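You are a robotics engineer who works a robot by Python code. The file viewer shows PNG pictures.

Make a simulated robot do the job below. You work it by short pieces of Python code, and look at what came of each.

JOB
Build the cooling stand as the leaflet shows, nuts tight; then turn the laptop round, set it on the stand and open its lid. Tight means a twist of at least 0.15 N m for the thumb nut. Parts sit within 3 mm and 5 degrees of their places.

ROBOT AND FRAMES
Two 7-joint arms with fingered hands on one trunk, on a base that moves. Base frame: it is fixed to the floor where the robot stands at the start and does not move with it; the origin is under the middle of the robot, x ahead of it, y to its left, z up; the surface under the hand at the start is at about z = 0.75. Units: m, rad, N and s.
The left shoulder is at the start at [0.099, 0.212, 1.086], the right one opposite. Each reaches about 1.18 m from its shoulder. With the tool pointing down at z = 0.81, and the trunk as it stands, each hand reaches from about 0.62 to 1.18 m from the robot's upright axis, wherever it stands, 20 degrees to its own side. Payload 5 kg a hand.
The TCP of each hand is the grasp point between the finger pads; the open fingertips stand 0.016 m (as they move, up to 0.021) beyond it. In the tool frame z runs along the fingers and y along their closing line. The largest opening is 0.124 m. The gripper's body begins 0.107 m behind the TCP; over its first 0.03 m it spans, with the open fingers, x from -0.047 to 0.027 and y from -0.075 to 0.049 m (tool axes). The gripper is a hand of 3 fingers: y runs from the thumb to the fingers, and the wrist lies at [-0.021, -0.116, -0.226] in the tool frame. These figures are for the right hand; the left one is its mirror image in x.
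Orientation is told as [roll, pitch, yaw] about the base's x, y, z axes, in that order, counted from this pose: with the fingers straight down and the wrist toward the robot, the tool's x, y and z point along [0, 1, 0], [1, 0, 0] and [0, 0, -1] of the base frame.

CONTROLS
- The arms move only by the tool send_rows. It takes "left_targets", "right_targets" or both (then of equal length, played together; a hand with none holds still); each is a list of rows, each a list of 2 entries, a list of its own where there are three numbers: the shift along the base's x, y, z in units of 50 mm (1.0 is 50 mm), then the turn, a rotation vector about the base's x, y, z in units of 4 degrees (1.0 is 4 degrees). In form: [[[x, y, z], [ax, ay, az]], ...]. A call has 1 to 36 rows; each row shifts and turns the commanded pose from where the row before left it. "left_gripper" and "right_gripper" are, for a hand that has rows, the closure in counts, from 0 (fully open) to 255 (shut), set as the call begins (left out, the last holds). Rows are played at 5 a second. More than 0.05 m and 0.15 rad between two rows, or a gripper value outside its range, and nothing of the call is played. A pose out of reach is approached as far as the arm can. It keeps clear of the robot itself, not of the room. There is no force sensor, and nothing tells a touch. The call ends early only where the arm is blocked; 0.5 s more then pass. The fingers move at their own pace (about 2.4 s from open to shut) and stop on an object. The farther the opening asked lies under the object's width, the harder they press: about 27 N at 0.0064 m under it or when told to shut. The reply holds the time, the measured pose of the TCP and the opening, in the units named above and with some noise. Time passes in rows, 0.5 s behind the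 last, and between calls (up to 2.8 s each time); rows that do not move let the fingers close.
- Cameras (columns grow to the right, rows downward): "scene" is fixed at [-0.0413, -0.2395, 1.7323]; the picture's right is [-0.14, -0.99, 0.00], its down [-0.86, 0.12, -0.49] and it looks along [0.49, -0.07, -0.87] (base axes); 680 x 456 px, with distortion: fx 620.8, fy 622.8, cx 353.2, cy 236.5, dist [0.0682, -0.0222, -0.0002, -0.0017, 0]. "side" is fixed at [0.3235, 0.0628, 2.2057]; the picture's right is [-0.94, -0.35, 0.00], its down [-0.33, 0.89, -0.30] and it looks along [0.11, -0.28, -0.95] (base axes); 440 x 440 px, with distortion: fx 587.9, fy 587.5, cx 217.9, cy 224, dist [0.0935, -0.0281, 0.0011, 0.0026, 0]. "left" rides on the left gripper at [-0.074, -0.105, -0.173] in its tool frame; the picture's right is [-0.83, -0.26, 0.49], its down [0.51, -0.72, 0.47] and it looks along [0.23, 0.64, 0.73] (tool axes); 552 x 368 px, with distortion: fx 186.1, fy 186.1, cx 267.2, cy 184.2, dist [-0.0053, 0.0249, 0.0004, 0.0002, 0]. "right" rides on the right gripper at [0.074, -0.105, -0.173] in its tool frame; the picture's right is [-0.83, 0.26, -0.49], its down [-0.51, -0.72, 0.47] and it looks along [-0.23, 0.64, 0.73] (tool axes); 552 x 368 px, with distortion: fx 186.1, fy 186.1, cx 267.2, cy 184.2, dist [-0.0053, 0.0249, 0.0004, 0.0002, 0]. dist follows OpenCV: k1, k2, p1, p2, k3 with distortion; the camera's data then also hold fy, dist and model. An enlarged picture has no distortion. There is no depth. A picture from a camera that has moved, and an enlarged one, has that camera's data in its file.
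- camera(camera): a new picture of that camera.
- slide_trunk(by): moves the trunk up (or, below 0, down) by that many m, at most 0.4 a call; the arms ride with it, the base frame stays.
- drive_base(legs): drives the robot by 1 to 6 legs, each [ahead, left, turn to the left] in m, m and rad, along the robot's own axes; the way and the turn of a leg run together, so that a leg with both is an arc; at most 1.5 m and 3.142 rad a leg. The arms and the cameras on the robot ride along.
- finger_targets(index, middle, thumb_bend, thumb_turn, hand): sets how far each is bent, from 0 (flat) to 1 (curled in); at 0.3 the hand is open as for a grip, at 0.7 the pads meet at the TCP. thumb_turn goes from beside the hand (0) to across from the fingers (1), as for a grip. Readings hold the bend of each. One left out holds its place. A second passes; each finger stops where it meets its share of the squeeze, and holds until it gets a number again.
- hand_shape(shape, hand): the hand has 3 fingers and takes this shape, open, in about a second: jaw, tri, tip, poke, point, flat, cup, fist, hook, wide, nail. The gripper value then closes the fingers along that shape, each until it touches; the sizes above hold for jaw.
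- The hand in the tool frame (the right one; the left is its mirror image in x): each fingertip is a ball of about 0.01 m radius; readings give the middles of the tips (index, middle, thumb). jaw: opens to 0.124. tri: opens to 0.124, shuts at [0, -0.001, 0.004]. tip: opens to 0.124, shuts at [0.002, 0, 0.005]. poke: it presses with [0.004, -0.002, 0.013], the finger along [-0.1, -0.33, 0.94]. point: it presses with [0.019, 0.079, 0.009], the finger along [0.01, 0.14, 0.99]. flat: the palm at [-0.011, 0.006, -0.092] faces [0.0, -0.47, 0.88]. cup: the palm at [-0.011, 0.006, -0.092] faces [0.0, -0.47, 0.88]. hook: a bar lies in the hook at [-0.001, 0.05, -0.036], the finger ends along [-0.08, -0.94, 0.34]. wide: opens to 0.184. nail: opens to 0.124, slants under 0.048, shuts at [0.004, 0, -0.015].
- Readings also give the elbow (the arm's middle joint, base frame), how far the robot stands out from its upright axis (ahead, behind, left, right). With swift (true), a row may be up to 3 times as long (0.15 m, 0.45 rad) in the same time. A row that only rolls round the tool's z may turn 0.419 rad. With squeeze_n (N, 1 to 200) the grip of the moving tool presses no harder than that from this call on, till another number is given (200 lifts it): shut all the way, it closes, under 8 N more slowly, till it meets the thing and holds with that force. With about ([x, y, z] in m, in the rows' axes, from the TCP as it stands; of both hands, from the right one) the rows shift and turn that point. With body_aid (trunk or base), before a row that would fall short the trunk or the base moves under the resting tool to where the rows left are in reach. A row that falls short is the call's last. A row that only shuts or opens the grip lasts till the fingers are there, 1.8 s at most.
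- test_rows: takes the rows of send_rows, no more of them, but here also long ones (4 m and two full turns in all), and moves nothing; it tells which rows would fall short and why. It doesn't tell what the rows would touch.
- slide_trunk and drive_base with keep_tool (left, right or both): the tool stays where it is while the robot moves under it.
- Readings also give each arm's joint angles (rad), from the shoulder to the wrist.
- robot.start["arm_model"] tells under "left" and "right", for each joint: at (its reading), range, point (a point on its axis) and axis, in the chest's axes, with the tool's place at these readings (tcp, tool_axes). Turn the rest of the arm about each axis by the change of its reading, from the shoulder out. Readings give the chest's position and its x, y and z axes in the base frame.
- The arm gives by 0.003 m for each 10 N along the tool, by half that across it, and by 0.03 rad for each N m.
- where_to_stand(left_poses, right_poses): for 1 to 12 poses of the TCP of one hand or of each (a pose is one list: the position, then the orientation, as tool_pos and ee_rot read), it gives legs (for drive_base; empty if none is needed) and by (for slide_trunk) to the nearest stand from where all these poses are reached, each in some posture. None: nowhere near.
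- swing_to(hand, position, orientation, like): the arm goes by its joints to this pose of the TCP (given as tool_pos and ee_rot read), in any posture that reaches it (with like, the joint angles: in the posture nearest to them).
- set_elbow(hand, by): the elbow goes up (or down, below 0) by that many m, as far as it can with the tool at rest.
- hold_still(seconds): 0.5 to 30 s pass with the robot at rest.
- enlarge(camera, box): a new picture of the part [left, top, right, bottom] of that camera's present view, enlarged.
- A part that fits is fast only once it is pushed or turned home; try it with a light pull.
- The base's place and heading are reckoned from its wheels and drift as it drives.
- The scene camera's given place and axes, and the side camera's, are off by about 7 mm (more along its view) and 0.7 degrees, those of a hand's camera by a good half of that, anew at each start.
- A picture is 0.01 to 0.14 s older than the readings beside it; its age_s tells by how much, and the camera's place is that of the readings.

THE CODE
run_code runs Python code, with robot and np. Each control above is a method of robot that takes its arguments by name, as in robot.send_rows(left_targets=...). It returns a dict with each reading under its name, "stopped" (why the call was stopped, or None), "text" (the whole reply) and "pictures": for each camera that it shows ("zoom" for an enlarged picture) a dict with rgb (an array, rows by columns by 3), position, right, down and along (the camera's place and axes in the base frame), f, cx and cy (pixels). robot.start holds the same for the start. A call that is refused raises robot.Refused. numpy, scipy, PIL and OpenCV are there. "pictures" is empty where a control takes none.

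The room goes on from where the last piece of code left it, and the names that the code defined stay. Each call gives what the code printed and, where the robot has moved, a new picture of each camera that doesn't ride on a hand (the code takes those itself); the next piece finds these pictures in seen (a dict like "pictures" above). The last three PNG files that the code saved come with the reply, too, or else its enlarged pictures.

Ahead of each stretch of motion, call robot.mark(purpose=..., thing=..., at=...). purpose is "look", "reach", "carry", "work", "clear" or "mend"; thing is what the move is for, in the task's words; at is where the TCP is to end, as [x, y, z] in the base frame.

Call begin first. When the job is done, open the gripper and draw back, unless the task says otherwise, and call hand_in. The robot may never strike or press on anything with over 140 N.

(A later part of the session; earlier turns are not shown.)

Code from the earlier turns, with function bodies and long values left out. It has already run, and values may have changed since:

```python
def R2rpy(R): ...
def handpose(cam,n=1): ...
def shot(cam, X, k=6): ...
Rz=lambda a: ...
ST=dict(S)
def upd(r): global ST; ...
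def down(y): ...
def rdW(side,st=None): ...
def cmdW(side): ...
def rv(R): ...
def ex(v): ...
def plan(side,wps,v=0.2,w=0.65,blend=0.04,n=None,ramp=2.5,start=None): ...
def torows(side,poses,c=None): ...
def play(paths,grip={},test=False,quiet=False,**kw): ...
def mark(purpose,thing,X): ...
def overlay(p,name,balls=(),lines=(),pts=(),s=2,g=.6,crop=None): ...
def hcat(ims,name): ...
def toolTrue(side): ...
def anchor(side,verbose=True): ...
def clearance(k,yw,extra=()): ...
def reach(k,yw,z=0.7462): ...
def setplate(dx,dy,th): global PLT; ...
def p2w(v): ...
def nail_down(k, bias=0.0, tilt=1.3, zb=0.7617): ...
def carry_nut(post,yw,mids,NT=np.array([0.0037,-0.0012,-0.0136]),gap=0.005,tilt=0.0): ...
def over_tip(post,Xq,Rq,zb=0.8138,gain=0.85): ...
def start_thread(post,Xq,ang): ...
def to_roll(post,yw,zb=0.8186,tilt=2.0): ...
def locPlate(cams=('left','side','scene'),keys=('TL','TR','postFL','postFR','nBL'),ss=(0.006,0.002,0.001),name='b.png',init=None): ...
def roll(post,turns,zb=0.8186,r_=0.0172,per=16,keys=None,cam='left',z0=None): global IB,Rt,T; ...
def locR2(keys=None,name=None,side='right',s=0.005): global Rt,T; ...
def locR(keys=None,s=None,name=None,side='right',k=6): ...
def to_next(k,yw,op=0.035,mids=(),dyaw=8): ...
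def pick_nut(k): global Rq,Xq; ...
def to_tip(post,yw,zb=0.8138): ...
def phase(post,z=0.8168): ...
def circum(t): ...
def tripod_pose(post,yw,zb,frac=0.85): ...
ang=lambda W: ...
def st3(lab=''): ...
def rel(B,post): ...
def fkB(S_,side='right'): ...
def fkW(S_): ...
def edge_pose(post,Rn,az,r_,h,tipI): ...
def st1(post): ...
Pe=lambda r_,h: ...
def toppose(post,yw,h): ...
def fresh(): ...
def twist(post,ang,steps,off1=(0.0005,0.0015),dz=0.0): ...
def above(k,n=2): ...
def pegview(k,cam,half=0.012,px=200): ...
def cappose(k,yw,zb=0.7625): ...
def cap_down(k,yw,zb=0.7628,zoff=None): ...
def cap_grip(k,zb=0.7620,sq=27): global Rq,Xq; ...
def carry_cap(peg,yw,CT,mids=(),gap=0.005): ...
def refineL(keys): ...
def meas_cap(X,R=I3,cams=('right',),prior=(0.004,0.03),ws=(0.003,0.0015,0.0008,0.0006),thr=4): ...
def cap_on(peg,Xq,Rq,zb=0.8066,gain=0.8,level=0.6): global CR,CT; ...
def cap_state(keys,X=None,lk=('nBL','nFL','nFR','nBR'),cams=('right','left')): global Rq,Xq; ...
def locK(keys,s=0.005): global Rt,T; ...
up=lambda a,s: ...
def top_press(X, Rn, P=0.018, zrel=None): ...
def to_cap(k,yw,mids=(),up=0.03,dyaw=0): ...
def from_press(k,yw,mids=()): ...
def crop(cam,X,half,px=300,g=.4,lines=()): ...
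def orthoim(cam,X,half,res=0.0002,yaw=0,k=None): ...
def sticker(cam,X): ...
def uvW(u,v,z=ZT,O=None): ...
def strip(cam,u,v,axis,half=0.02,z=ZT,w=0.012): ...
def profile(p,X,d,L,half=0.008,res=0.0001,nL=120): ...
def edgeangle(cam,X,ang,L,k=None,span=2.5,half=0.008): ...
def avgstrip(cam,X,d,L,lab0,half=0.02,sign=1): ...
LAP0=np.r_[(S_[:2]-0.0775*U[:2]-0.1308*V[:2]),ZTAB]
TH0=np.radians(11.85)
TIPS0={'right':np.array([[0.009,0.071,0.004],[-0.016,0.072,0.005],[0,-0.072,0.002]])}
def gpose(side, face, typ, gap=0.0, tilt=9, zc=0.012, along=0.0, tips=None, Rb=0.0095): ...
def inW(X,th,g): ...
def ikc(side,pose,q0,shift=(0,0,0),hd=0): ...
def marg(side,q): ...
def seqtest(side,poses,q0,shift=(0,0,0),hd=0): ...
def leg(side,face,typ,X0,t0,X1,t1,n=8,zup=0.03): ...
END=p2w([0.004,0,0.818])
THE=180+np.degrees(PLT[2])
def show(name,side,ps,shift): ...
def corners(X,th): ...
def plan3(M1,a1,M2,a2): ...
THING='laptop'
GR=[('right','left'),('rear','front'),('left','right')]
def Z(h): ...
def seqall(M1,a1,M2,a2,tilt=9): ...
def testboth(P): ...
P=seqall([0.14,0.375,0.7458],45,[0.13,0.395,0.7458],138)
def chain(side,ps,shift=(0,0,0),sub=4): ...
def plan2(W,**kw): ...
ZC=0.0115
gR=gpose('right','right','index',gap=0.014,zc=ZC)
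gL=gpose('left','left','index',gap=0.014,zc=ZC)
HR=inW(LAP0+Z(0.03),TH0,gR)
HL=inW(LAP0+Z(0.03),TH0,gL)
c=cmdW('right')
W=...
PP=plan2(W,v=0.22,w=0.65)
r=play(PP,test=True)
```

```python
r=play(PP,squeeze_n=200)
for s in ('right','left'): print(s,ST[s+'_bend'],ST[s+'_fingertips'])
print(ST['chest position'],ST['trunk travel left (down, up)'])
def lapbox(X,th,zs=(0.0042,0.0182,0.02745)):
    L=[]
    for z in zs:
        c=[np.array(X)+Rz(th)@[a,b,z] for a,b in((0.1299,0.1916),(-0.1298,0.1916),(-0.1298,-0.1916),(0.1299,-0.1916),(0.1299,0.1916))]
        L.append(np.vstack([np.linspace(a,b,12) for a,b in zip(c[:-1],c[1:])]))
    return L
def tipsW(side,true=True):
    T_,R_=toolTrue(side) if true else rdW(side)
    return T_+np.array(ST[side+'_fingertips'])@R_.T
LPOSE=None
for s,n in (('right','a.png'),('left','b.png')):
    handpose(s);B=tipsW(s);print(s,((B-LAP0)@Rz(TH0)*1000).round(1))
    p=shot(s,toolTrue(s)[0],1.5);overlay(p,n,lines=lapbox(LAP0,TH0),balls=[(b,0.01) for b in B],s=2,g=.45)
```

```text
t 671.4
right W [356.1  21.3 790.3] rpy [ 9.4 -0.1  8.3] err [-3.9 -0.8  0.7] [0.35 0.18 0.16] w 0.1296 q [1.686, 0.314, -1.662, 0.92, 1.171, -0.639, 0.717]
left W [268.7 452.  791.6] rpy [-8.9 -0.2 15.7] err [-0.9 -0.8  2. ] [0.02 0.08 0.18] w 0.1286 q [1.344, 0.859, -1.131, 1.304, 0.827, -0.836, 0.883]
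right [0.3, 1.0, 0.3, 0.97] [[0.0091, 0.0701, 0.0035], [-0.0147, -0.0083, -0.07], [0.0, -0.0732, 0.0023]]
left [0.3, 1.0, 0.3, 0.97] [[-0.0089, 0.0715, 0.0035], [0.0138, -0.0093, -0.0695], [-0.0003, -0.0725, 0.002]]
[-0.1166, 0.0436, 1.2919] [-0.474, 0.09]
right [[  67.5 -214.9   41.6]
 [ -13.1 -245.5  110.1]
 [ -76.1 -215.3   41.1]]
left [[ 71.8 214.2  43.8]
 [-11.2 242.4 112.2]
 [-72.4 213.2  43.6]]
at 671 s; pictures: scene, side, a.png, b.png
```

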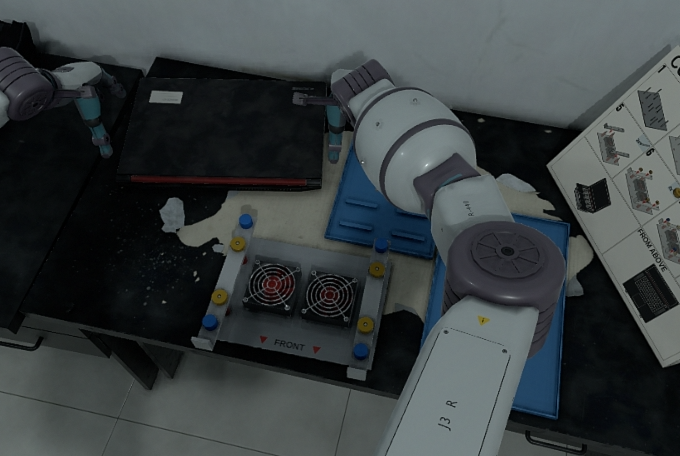

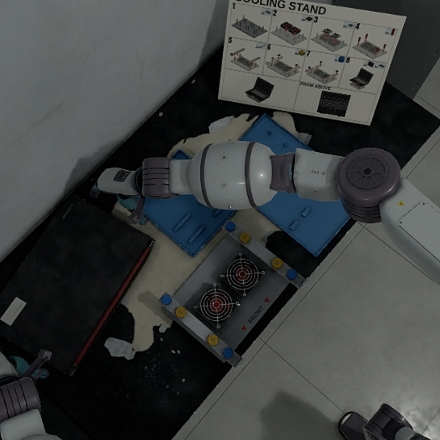

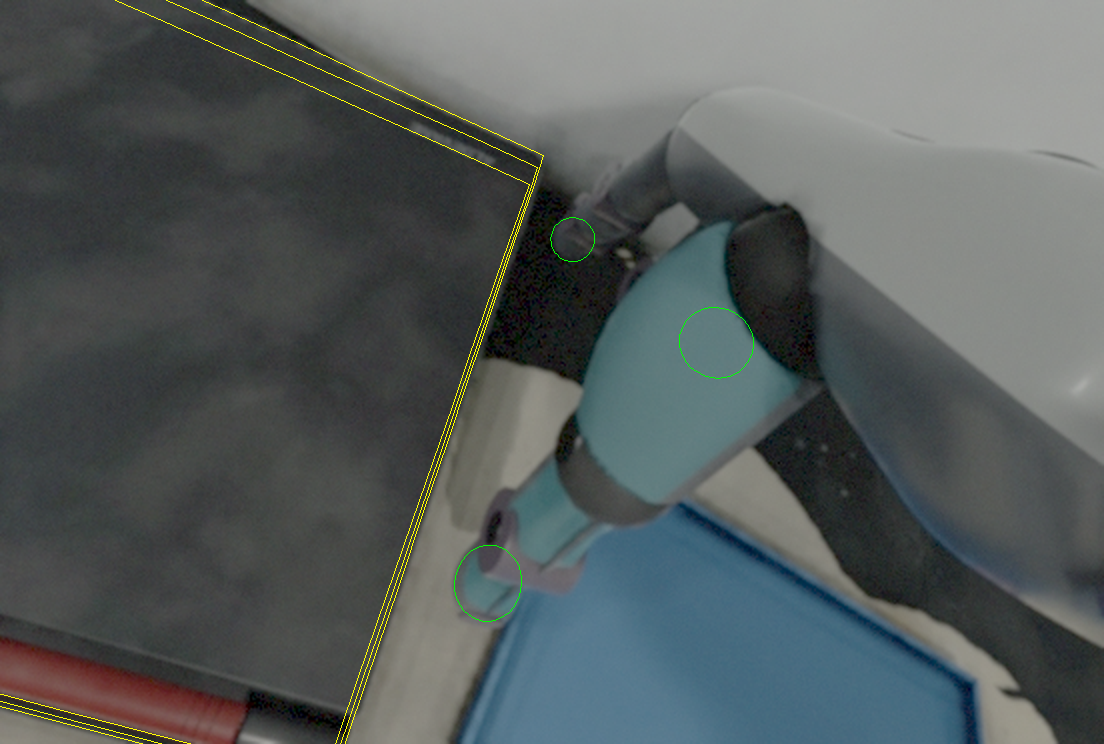

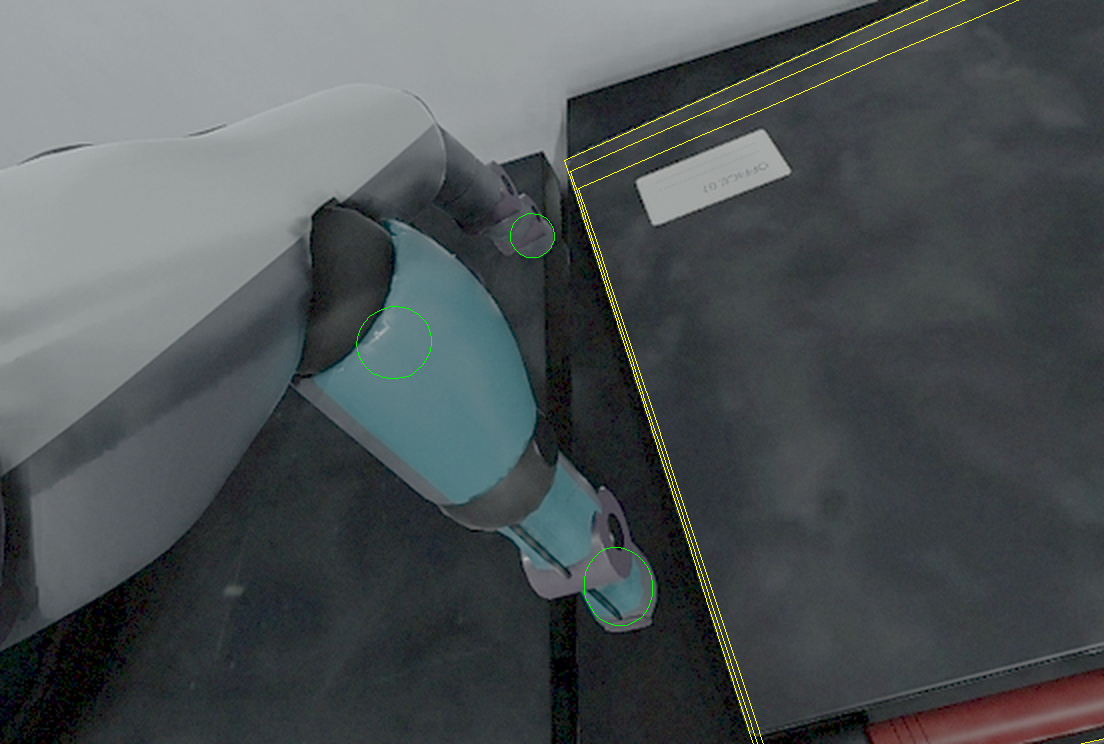

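```python
for s in ('right','left'):
    handpose(s,3);anchor(s)
def G2(j,gap,zc=None,tilt=9):
    return {s:gpose(s,GR[j][i],'index',gap=gap,zc=ZC if zc is None else zc,tilt=tilt) for i,s in enumerate(('right','left'))}
def state(X,th,n=3):
    for s in ('right','left'):
        handpose(s,n);T_,R_=toolTrue(s);c=cmdW(s);B=tipsW(s)[[0,2]]
        print(s[0],'tips',((B-X)@Rz(th)*1000).round(1).tolist(),'defl',((T_-c[0])@Rz(th)*1000).round(1),np.degrees(rv(R_@c[1].T)@Rz(th)).round(2),ST[s+'_bend'],(np.array(ST[s+'_fingertips'])[[0,2]]*1000).round(1).tolist())
W={s:[inW(LAP0+Z(0.002),TH0,G2(0,0.010)[s])+(0.008,),inW(LAP0,TH0,G2(0,0.004)[s])+(0.003,),inW(LAP0,TH0,G2(0,-0.004)[s])] for s in('right','left')}
mark('reach',THING,W['right'][-1][0])
r=play(plan2(W,v=0.04),quiet=True)
state(LAP0,TH0)
```

```text
anchor right [356.86  21.32 789.28] [ 9.36 -0.11  8.34] shift [-3.16 -0.79 -0.29] [0.35 0.17 0.17]
anchor left [269.62 451.42 791.5 ] [-8.92 -0.14 15.72] shift [-0.03 -1.38  1.94] [0.04 0.11 0.19]
r tips [[70.7, -199.9, 10.4], [-72.4, -201.3, 10.7]] defl [ 0.4 -2.5 -0.5] [-0.24  0.19  0.13] [0.31, 1.0, 0.34, 0.98] [[8.4, 69.7, 4.3], [-1.6, -73.0, 2.3]]
l tips [[73.1, 202.2, 11.7], [-71.6, 203.0, 12.4]] defl [1.2 4.7 0.7] [ 0.11 -0.03 -0.23] [0.3, 1.0, 0.34, 0.98] [[-8.3, 71.3, 4.5], [0.9, -73.1, 1.6]]
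at 673 s; pictures: scene, side
```

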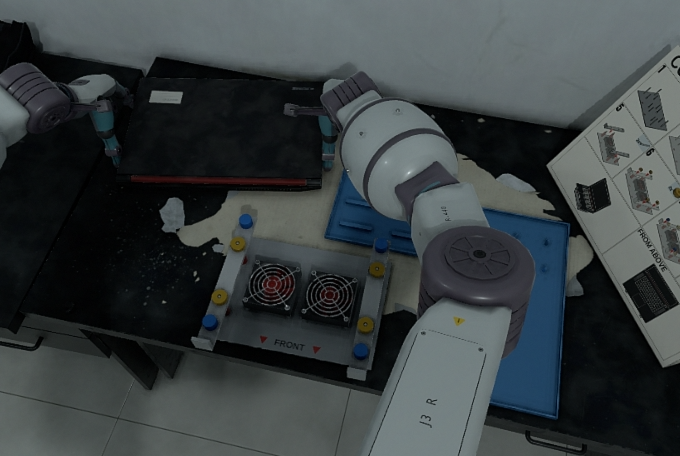

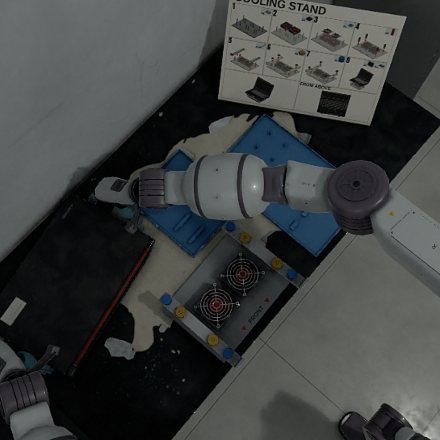

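```python
mark('work',THING,inW(LAP0,TH0,G2(0,-0.009)['right'])[0])
W={s:[inW(LAP0,TH0,G2(0,-0.009)[s])] for s in('right','left')}
r=play(plan2(W,v=0.02),quiet=True)
state(LAP0,TH0)
ims=[]
for s in('right','left'):
    B=tipsW(s);ims.append(crop('scene',B[2]+Z(0.01),0.04,px=300,lines=lapbox(LAP0,TH0)))
hcat(ims,'a.png')
ims=[]
for s in('right','left'):
    B=tipsW(s);ims+= [crop(s,B[2],0.04,px=230),crop(s,B[0],0.04,px=230)]
hcat(ims,'b.png')
```

```text
r tips [[74.3, -201.8, 11.9], [-70.5, -200.7, 12.2]] defl [ 0.9 -6.5  0.3] [-0.27  0.08  0.46] [0.29, 1.0, 0.33, 0.98] [[5.4, 73.1, 3.3], [-1.5, -71.6, 1.5]]
l tips [[71.6, 200.6, 11.2], [-72.2, 199.6, 11.6]] defl [ 0.   7.6 -0.2] [ 0.33 -0.13 -1.  ] [0.3, 1.0, 0.31, 1.0] [[-6.9, 71.1, 3.9], [-1.4, -72.6, 1.7]]
at 674 s; pictures: scene, side, a.png, b.png
```

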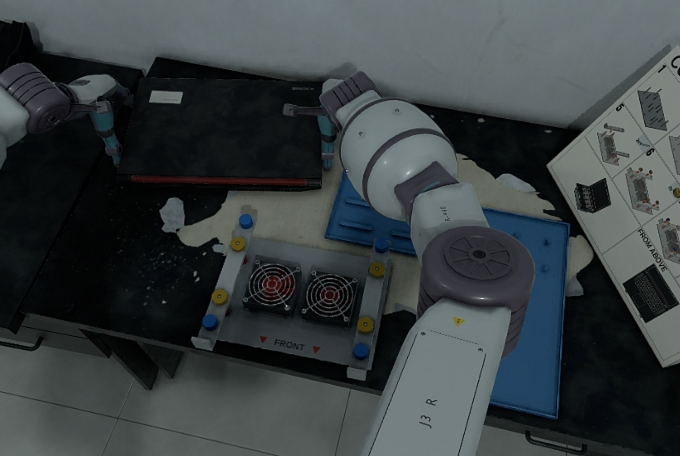

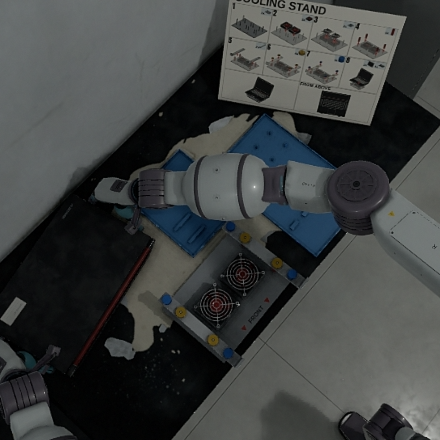

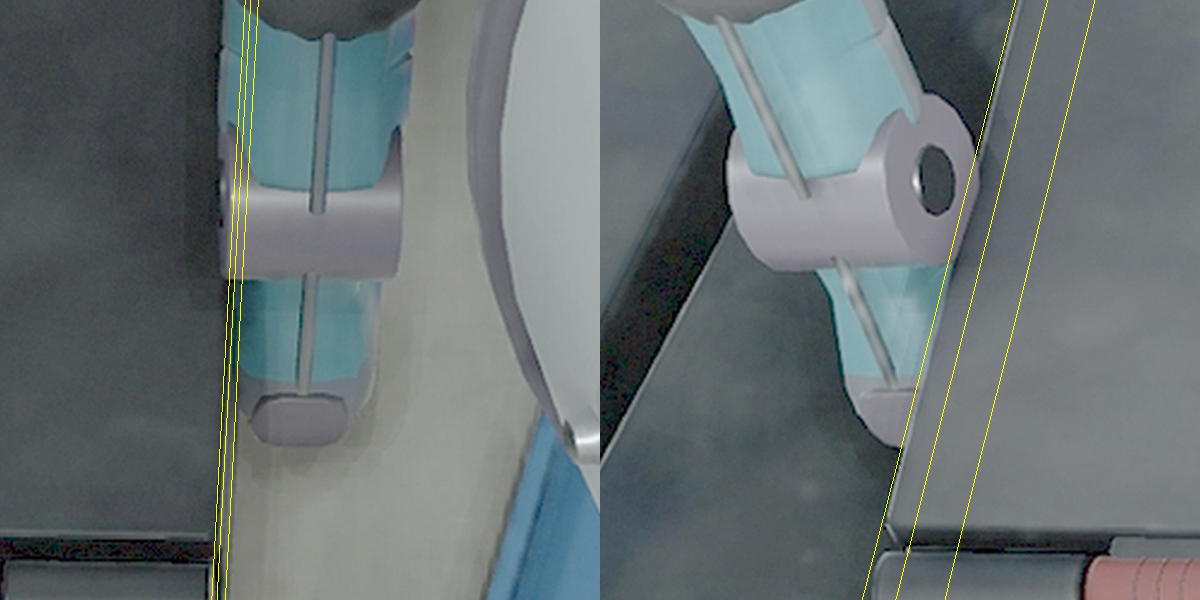

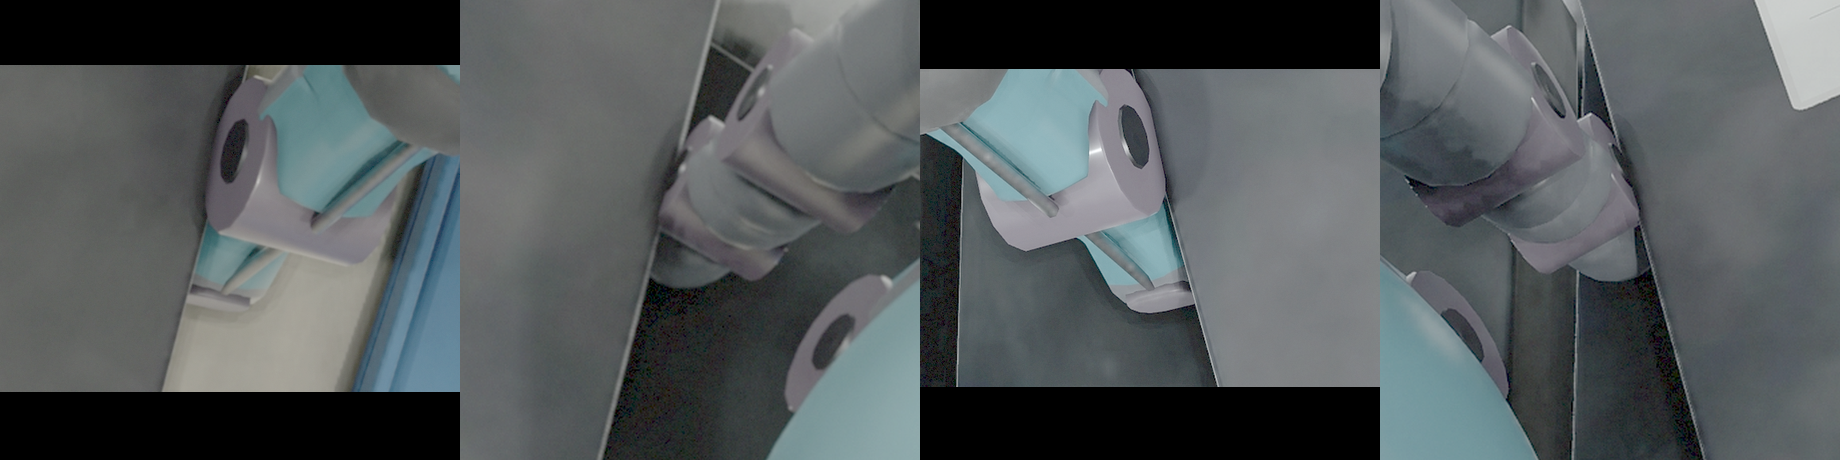

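```python
def lapfix(X,th,verbose=True):
    # sticker position by the two fixed cameras
    Sx=np.array(X)+Rz(th)@[0.0775,0.1308,0.02745];rays=[];an=[]
    for c_ in ('scene','side'):
        ry,a,sz=sticker(c_,Sx);rays.append(ry);an.append(a)
        if verbose: print(c_,'ang %.2f'%a,sz.round(1))
    A=sum(np.eye(3)-np.outer(d,d) for o,d in rays);b=sum((np.eye(3)-np.outer(d,d))@o for o,d in rays);S=np.linalg.solve(A,b)
    if verbose: print('sticker',(S*1000).round(1),'off',((S-Sx)@Rz(th)*1000).round(1))
    return S,an
S0,_=lapfix(LAP0,TH0)
M1=np.array([0.14,0.375,0.7458]);A1=np.radians(45)
mark('carry',THING,inW(M1,A1,G2(0,-0.009)['right'])[0])
W={s:[inW(LAP0+Z(0.012),TH0,G2(0,-0.009)[s])] for s in('right','left')}
r=play(plan2(W,v=0.025),quiet=True)
state(LAP0,TH0)
S1,_=lapfix(LAP0+Z(0.008),TH0);print((S1-S0)*1000)
```

```text
scene ang 10.36 [31.1 62.9]
side ang 10.29 [31. 63.]
sticker [363.8 381.3 773.1] off [ 0.1 -0.  -0.1]
r tips [[67.4, -200.2, 15.4], [-70.7, -200.3, 16.9]] defl [  0.8 -10.6  -7.3] [-0.78 -0.46  1.18] [0.32, 1.0, 0.34, 0.98] [[9.6, 66.0, 5.3], [4.0, -71.9, 1.2]]
l tips [[70.8, 200.4, 17.6], [-72.5, 200.5, 16.7]] defl [ 0.7  8.6 -6.1] [ 0.78 -0.71 -1.48] [0.3, 1.0, 0.3, 1.0] [[-7.4, 69.6, 4.3], [-2.0, -73.6, 2.0]]
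scene ang 10.64 [30.2 62.5]
side ang 10.34 [30.7 62.7]
sticker [364.3 381.5 774. ] off [ 0.6 -0.  -7.3]
[0.4807 0.1264 0.8362]
at 676 s; pictures: scene, side, 3613_zoom.png, 3621_zoom.png, 3622_zoom.png
```

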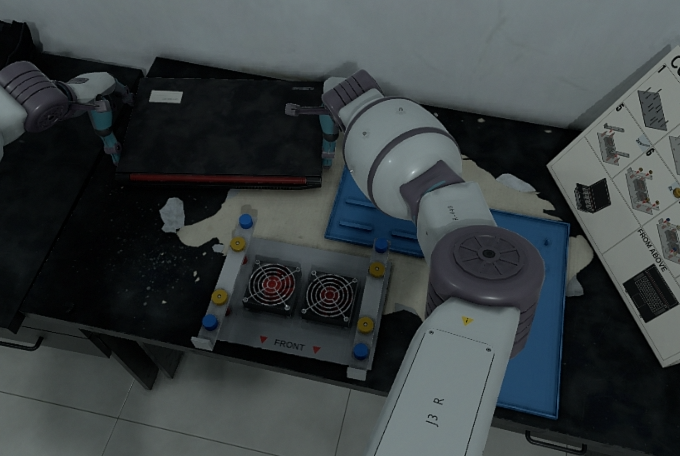

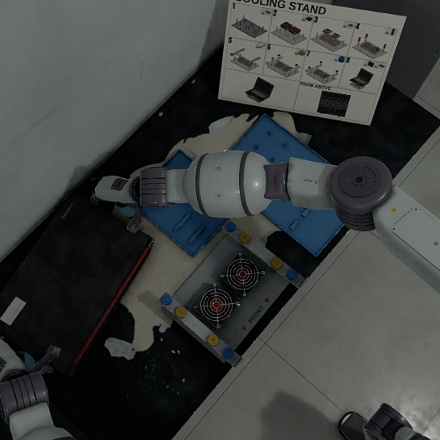

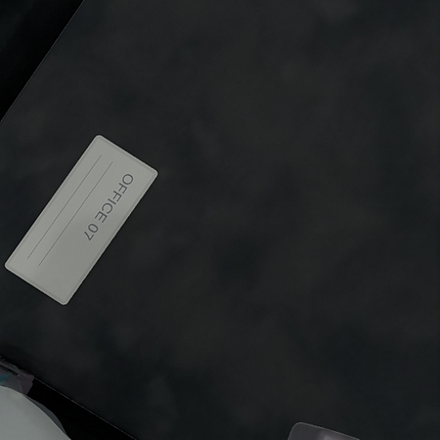

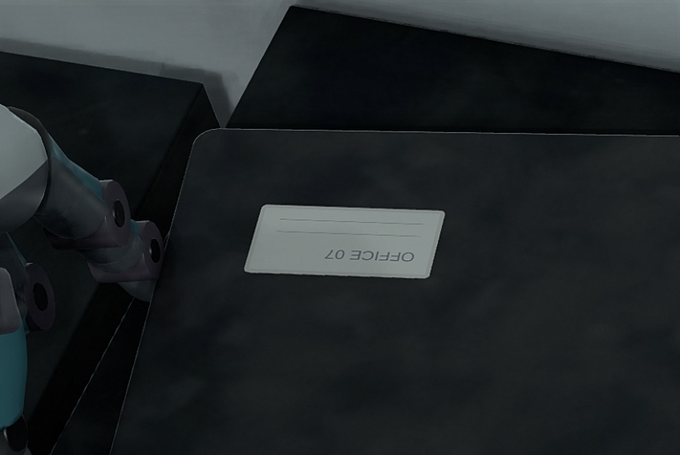

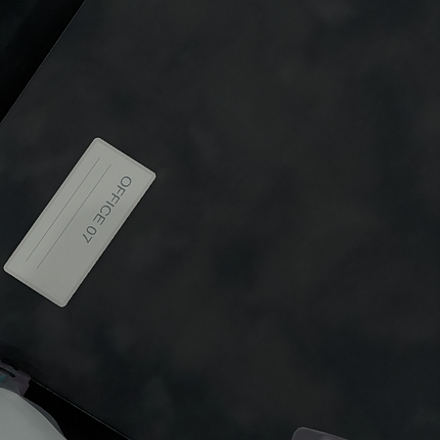

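```python
for s in('right','left'): handpose(s,3)
ims=[]
for s in('right','left'):
    B=tipsW(s);ims.append(crop('scene',B[2]+Z(0.005),0.04,px=300,lines=lapbox(LAP0,TH0)))
ims.append(crop('scene',LAP0+Rz(TH0)@[-0.13,0,0.012],0.04,px=300,lines=lapbox(LAP0,TH0)))
hcat(ims,'a.png')
ims=[]
for s in('right','left'):
    B=tipsW(s);ims+= [crop(s,B[2],0.04,px=230),crop(s,B[0],0.04,px=230)]
hcat(ims,'b.png')
for s in('right','left'):
    print(s,np.array([robot.camera(camera=s)['pictures'][s]['position'] for i in range(5)]).round(4).tolist())
print(ST['text'])
```

```text
right [[0.6538, -0.2294, 0.9476], [0.6538, -0.2294, 0.9476], [0.6538, -0.2294, 0.9476], [0.6538, -0.2294, 0.9476], [0.6538, -0.2294, 0.9476]]
left [[0.6981, 0.0743, 0.9486], [0.6981, 0.0743, 0.9486], [0.6981, 0.0743, 0.9486], [0.6981, 0.0743, 0.9486], [0.6981, 0.0743, 0.9486]]
time_s: 675.7
left_tool_pos: [0.8093, 0.1103, 0.7688]
left_ee_rot: [-0.142, -0.014, -0.109]
left_grip_width: 0.1289
left_shape: fingers
left_bend: [0.3, 1.0, 0.3, 1.0]
left_fingertips: [[-0.0074, 0.0696, 0.0043], [0.0138, -0.0093, -0.0695], [-0.002, -0.0736, 0.002]]
left_joint angles: [1.33, 0.829, -1.152, 1.278, 0.792, -0.794, 0.885]
left_elbow: [0.3563, 0.4427, 1.0846]
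right_tool_pos: [0.7479, -0.2974, 0.768]
right_ee_rot: [0.143, -0.011, -0.191]
right_grip_width: 0.123
right_shape: fingers
right_bend: [0.32, 1.0, 0.34, 0.98]
right_fingertips: [[0.0096, 0.066, 0.0053], [-0.0147, -0.0083, -0.07], [0.004, -0.0719, 0.0012]]
right_joint angles: [1.656, 0.279, -1.653, 0.881, 1.129, -0.62, 0.712]
right_elbow: [0.21, -0.4086, 1.1323]
left joints allow a turn about the tool's z of: [1.571, -1.92]
right joints allow a turn about the tool's z of: [1.222, -0.175]
trunk travel left (down, up): [-0.474, 0.09]
robot x, y, heading: [-0.1576, 0.0604, -0.354]
stands out: [1.049, 0.26, 0.63, 0.394]
chest position: [-0.1151, 0.0438, 1.2911]
chest axes: [[0.8616, -0.32, -0.3941], [0.3483, 0.9374, 0.0001], [0.3694, -0.1374, 0.9191]]
at 676 s; pictures: a.png, b.png
```

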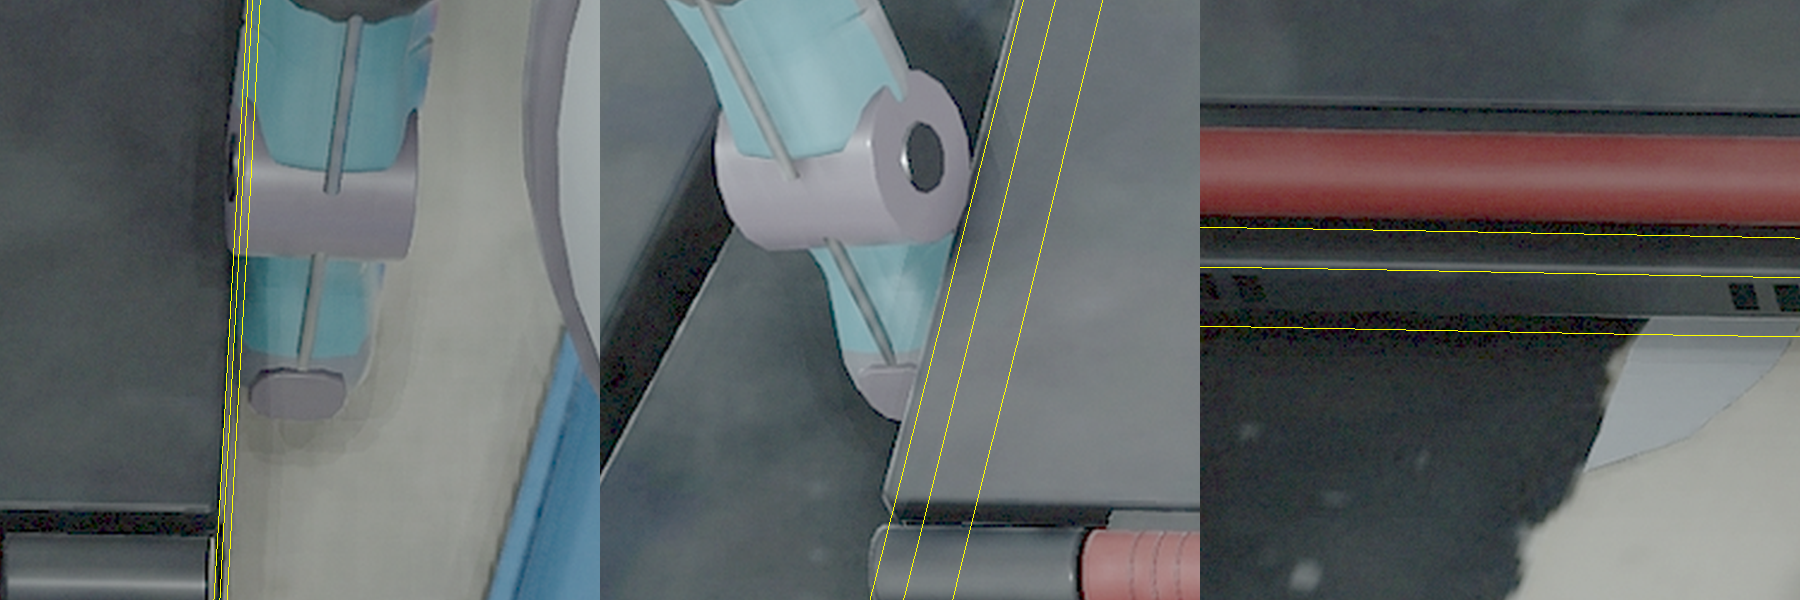

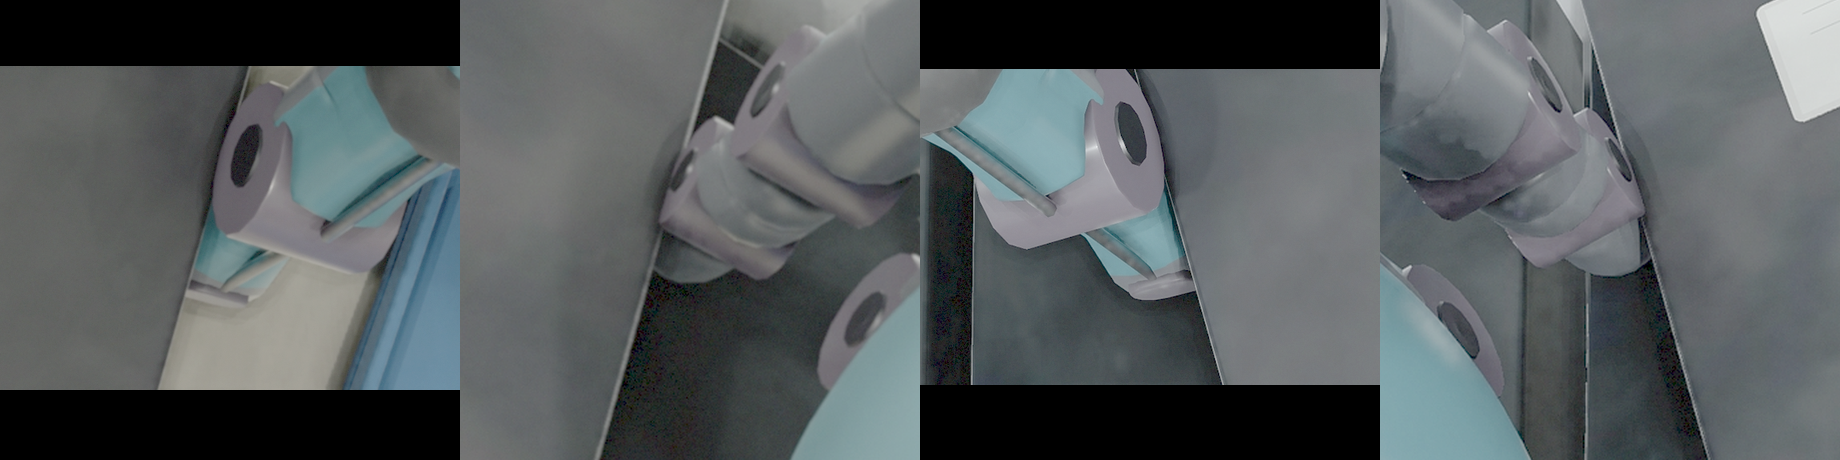

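```python
for i in range(4):
    upd(robot.hold_still(seconds=0.5));state(LAP0,TH0,n=1)
S1,_=lapfix(LAP0+Z(0.002),TH0);print((S1-S0)*1000)
for s in('right','left'): handpose(s,1)
ims=[]
for s in('right','left'):
    B=tipsW(s);ims.append(crop('scene',B[2]+Z(0.005),0.04,px=300,lines=lapbox(LAP0,TH0)))
ims.append(crop('scene',tipsW('left')[0]+Z(0.005),0.04,px=300,lines=lapbox(LAP0,TH0)))
hcat(ims,'a.png')
```

```text
r tips [[67.3, -200.2, 15.4], [-70.0, -200.7, 15.6]] defl [  0.7 -10.6  -7.3] [-0.82 -0.49  1.27] [0.32, 1.0, 0.34, 0.99] [[9.6, 66.0, 5.3], [3.6, -71.1, 2.4]]
l tips [[70.7, 200.5, 17.7], [-71.0, 201.0, 16.4]] defl [ 0.6  8.8 -6.1] [ 0.76 -0.7  -1.46] [0.3, 1.0, 0.3, 1.0] [[-7.4, 69.6, 4.3], [-1.7, -72.0, 2.3]]
r tips [[67.3, -200.2, 15.3], [-69.9, -200.7, 15.4]] defl [  0.7 -10.6  -7.5] [-0.82 -0.51  1.26] [0.32, 1.0, 0.33, 0.99] [[9.6, 66.0, 5.3], [3.6, -71.1, 2.4]]
l tips [[70.7, 200.5, 17.5], [-71.0, 201.0, 16.3]] defl [ 0.6  8.7 -6.2] [ 0.76 -0.72 -1.46] [0.3, 1.0, 0.3, 1.0] [[-7.4, 69.6, 4.3], [-1.7, -72.0, 2.3]]
r tips [[67.7, -199.8, 15.7], [-70.5, -200.5, 15.5]] defl [  0.9 -10.6  -7.7] [-0.8  -0.53  1.28] [0.32, 1.0, 0.33, 0.99] [[10.0, 66.2, 4.8], [3.8, -71.8, 2.2]]
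l tips [[70.6, 200.5, 17.5], [-71.2, 201.0, 16.2]] defl [ 0.5  8.7 -6.3] [ 0.76 -0.74 -1.46] [0.3, 1.0, 0.3, 1.0] [[-7.4, 69.6, 4.3], [-1.7, -72.0, 2.3]]
r tips [[67.0, -199.9, 16.0], [-71.2, -200.7, 16.1]] defl [  0.2 -10.7  -7.2] [-0.75 -0.38  1.31] [0.32, 1.0, 0.33, 0.99] [[10.0, 66.2, 4.8], [3.8, -71.8, 2.2]]
l tips [[70.6, 200.5, 17.4], [-71.1, 201.0, 16.1]] defl [ 0.5  8.7 -6.4] [ 0.76 -0.75 -1.46] [0.3, 1.0, 0.3, 1.0] [[-7.4, 69.6, 4.3], [-1.7, -72.0, 2.3]]
scene ang 10.62 [30.5 62.9]
side ang 10.32 [30.8 63. ]
sticker [364.2 381.5 774. ] off [ 0.6 -0.  -1.3]
[0.4498 0.1154 0.8393]
at 678 s; pictures: scene, side, a.png
```

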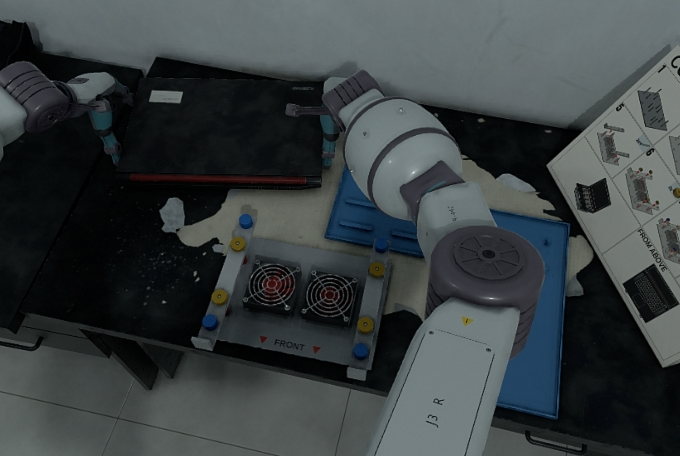

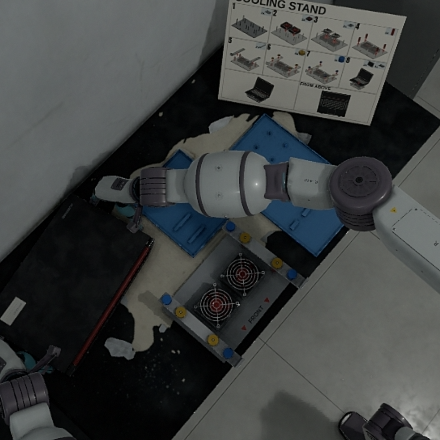

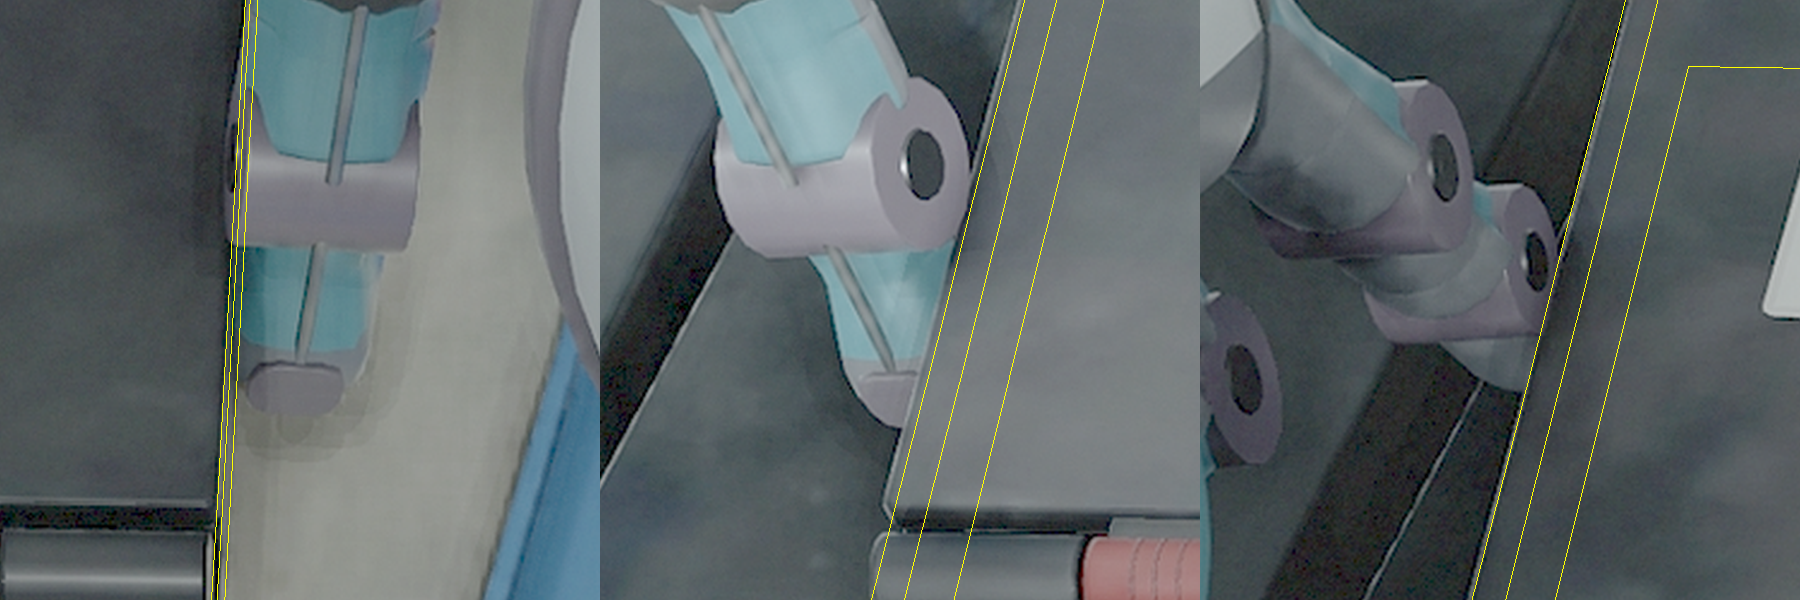

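```python
for s,n in (('right','a.png'),('left','b.png')):
    handpose(s);B=tipsW(s);T_,R_=toolTrue(s);B0=T_+TIPS0[s]@R_.T
    p=shot(s,T_,1.5);overlay(p,n,lines=lapbox(LAP0,TH0),balls=[(b,0.01) for b in B0[[0,2]]],pts=B[[0,2]],s=2,g=.45)
print(robot.start.keys())
```

```text
dict_keys(['stopped', 'text', 'time_s', 'left_tool_pos', 'left_ee_rot', 'left_grip_width', 'left_shape', 'left_bend', 'left_fingertips', 'left_joint angles', 'left_elbow', 'right_tool_pos', 'right_ee_rot', 'right_grip_width', 'right_shape', 'right_bend', 'right_fingertips', 'right_joint angles', 'right_elbow', 'trunk travel left (down, up)', 'robot x, y, heading', 'stands out', 'chest position', 'chest axes', 'pictures', 'arm_model'])
at 678 s; pictures: a.png, b.png
```

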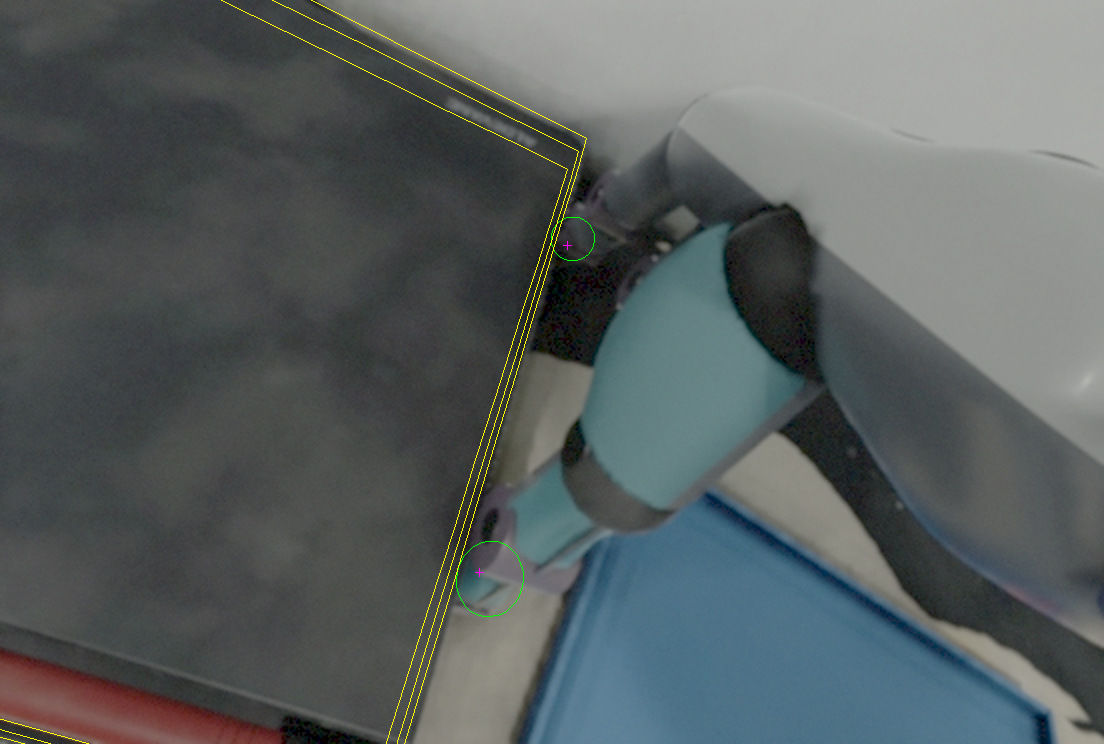

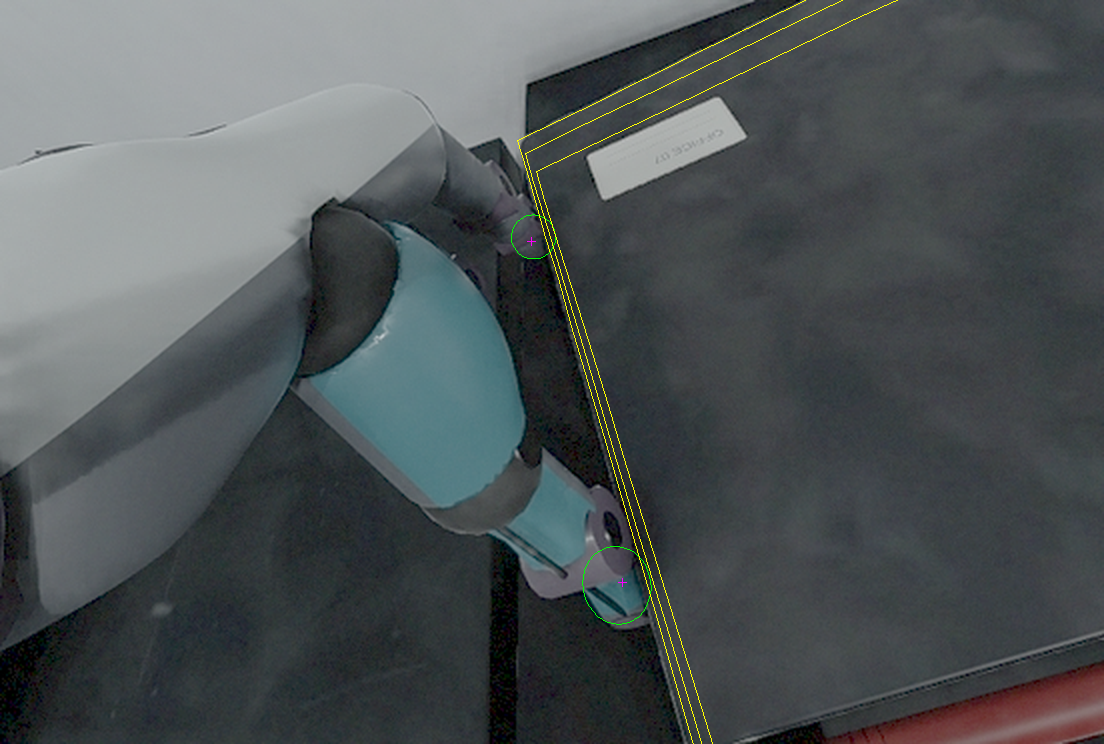

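```python
handpose('left');B=tipsW('left');X=B[0]+Z(0.015)
pA=shot('left',X,6);pB=shot('scene',X,6);pC=shot('side',X,6)
overlay(pA,'a.png',balls=[(B[0],0.0095)],s=2,g=.4);overlay(pB,'b.png',balls=[(B[0],0.0095)],s=2,g=.4);overlay(pC,'c.png',balls=[(B[0],0.0095)],s=2,g=.4)
```

```text
at 678 s; pictures: a.png, b.png, c.png
```

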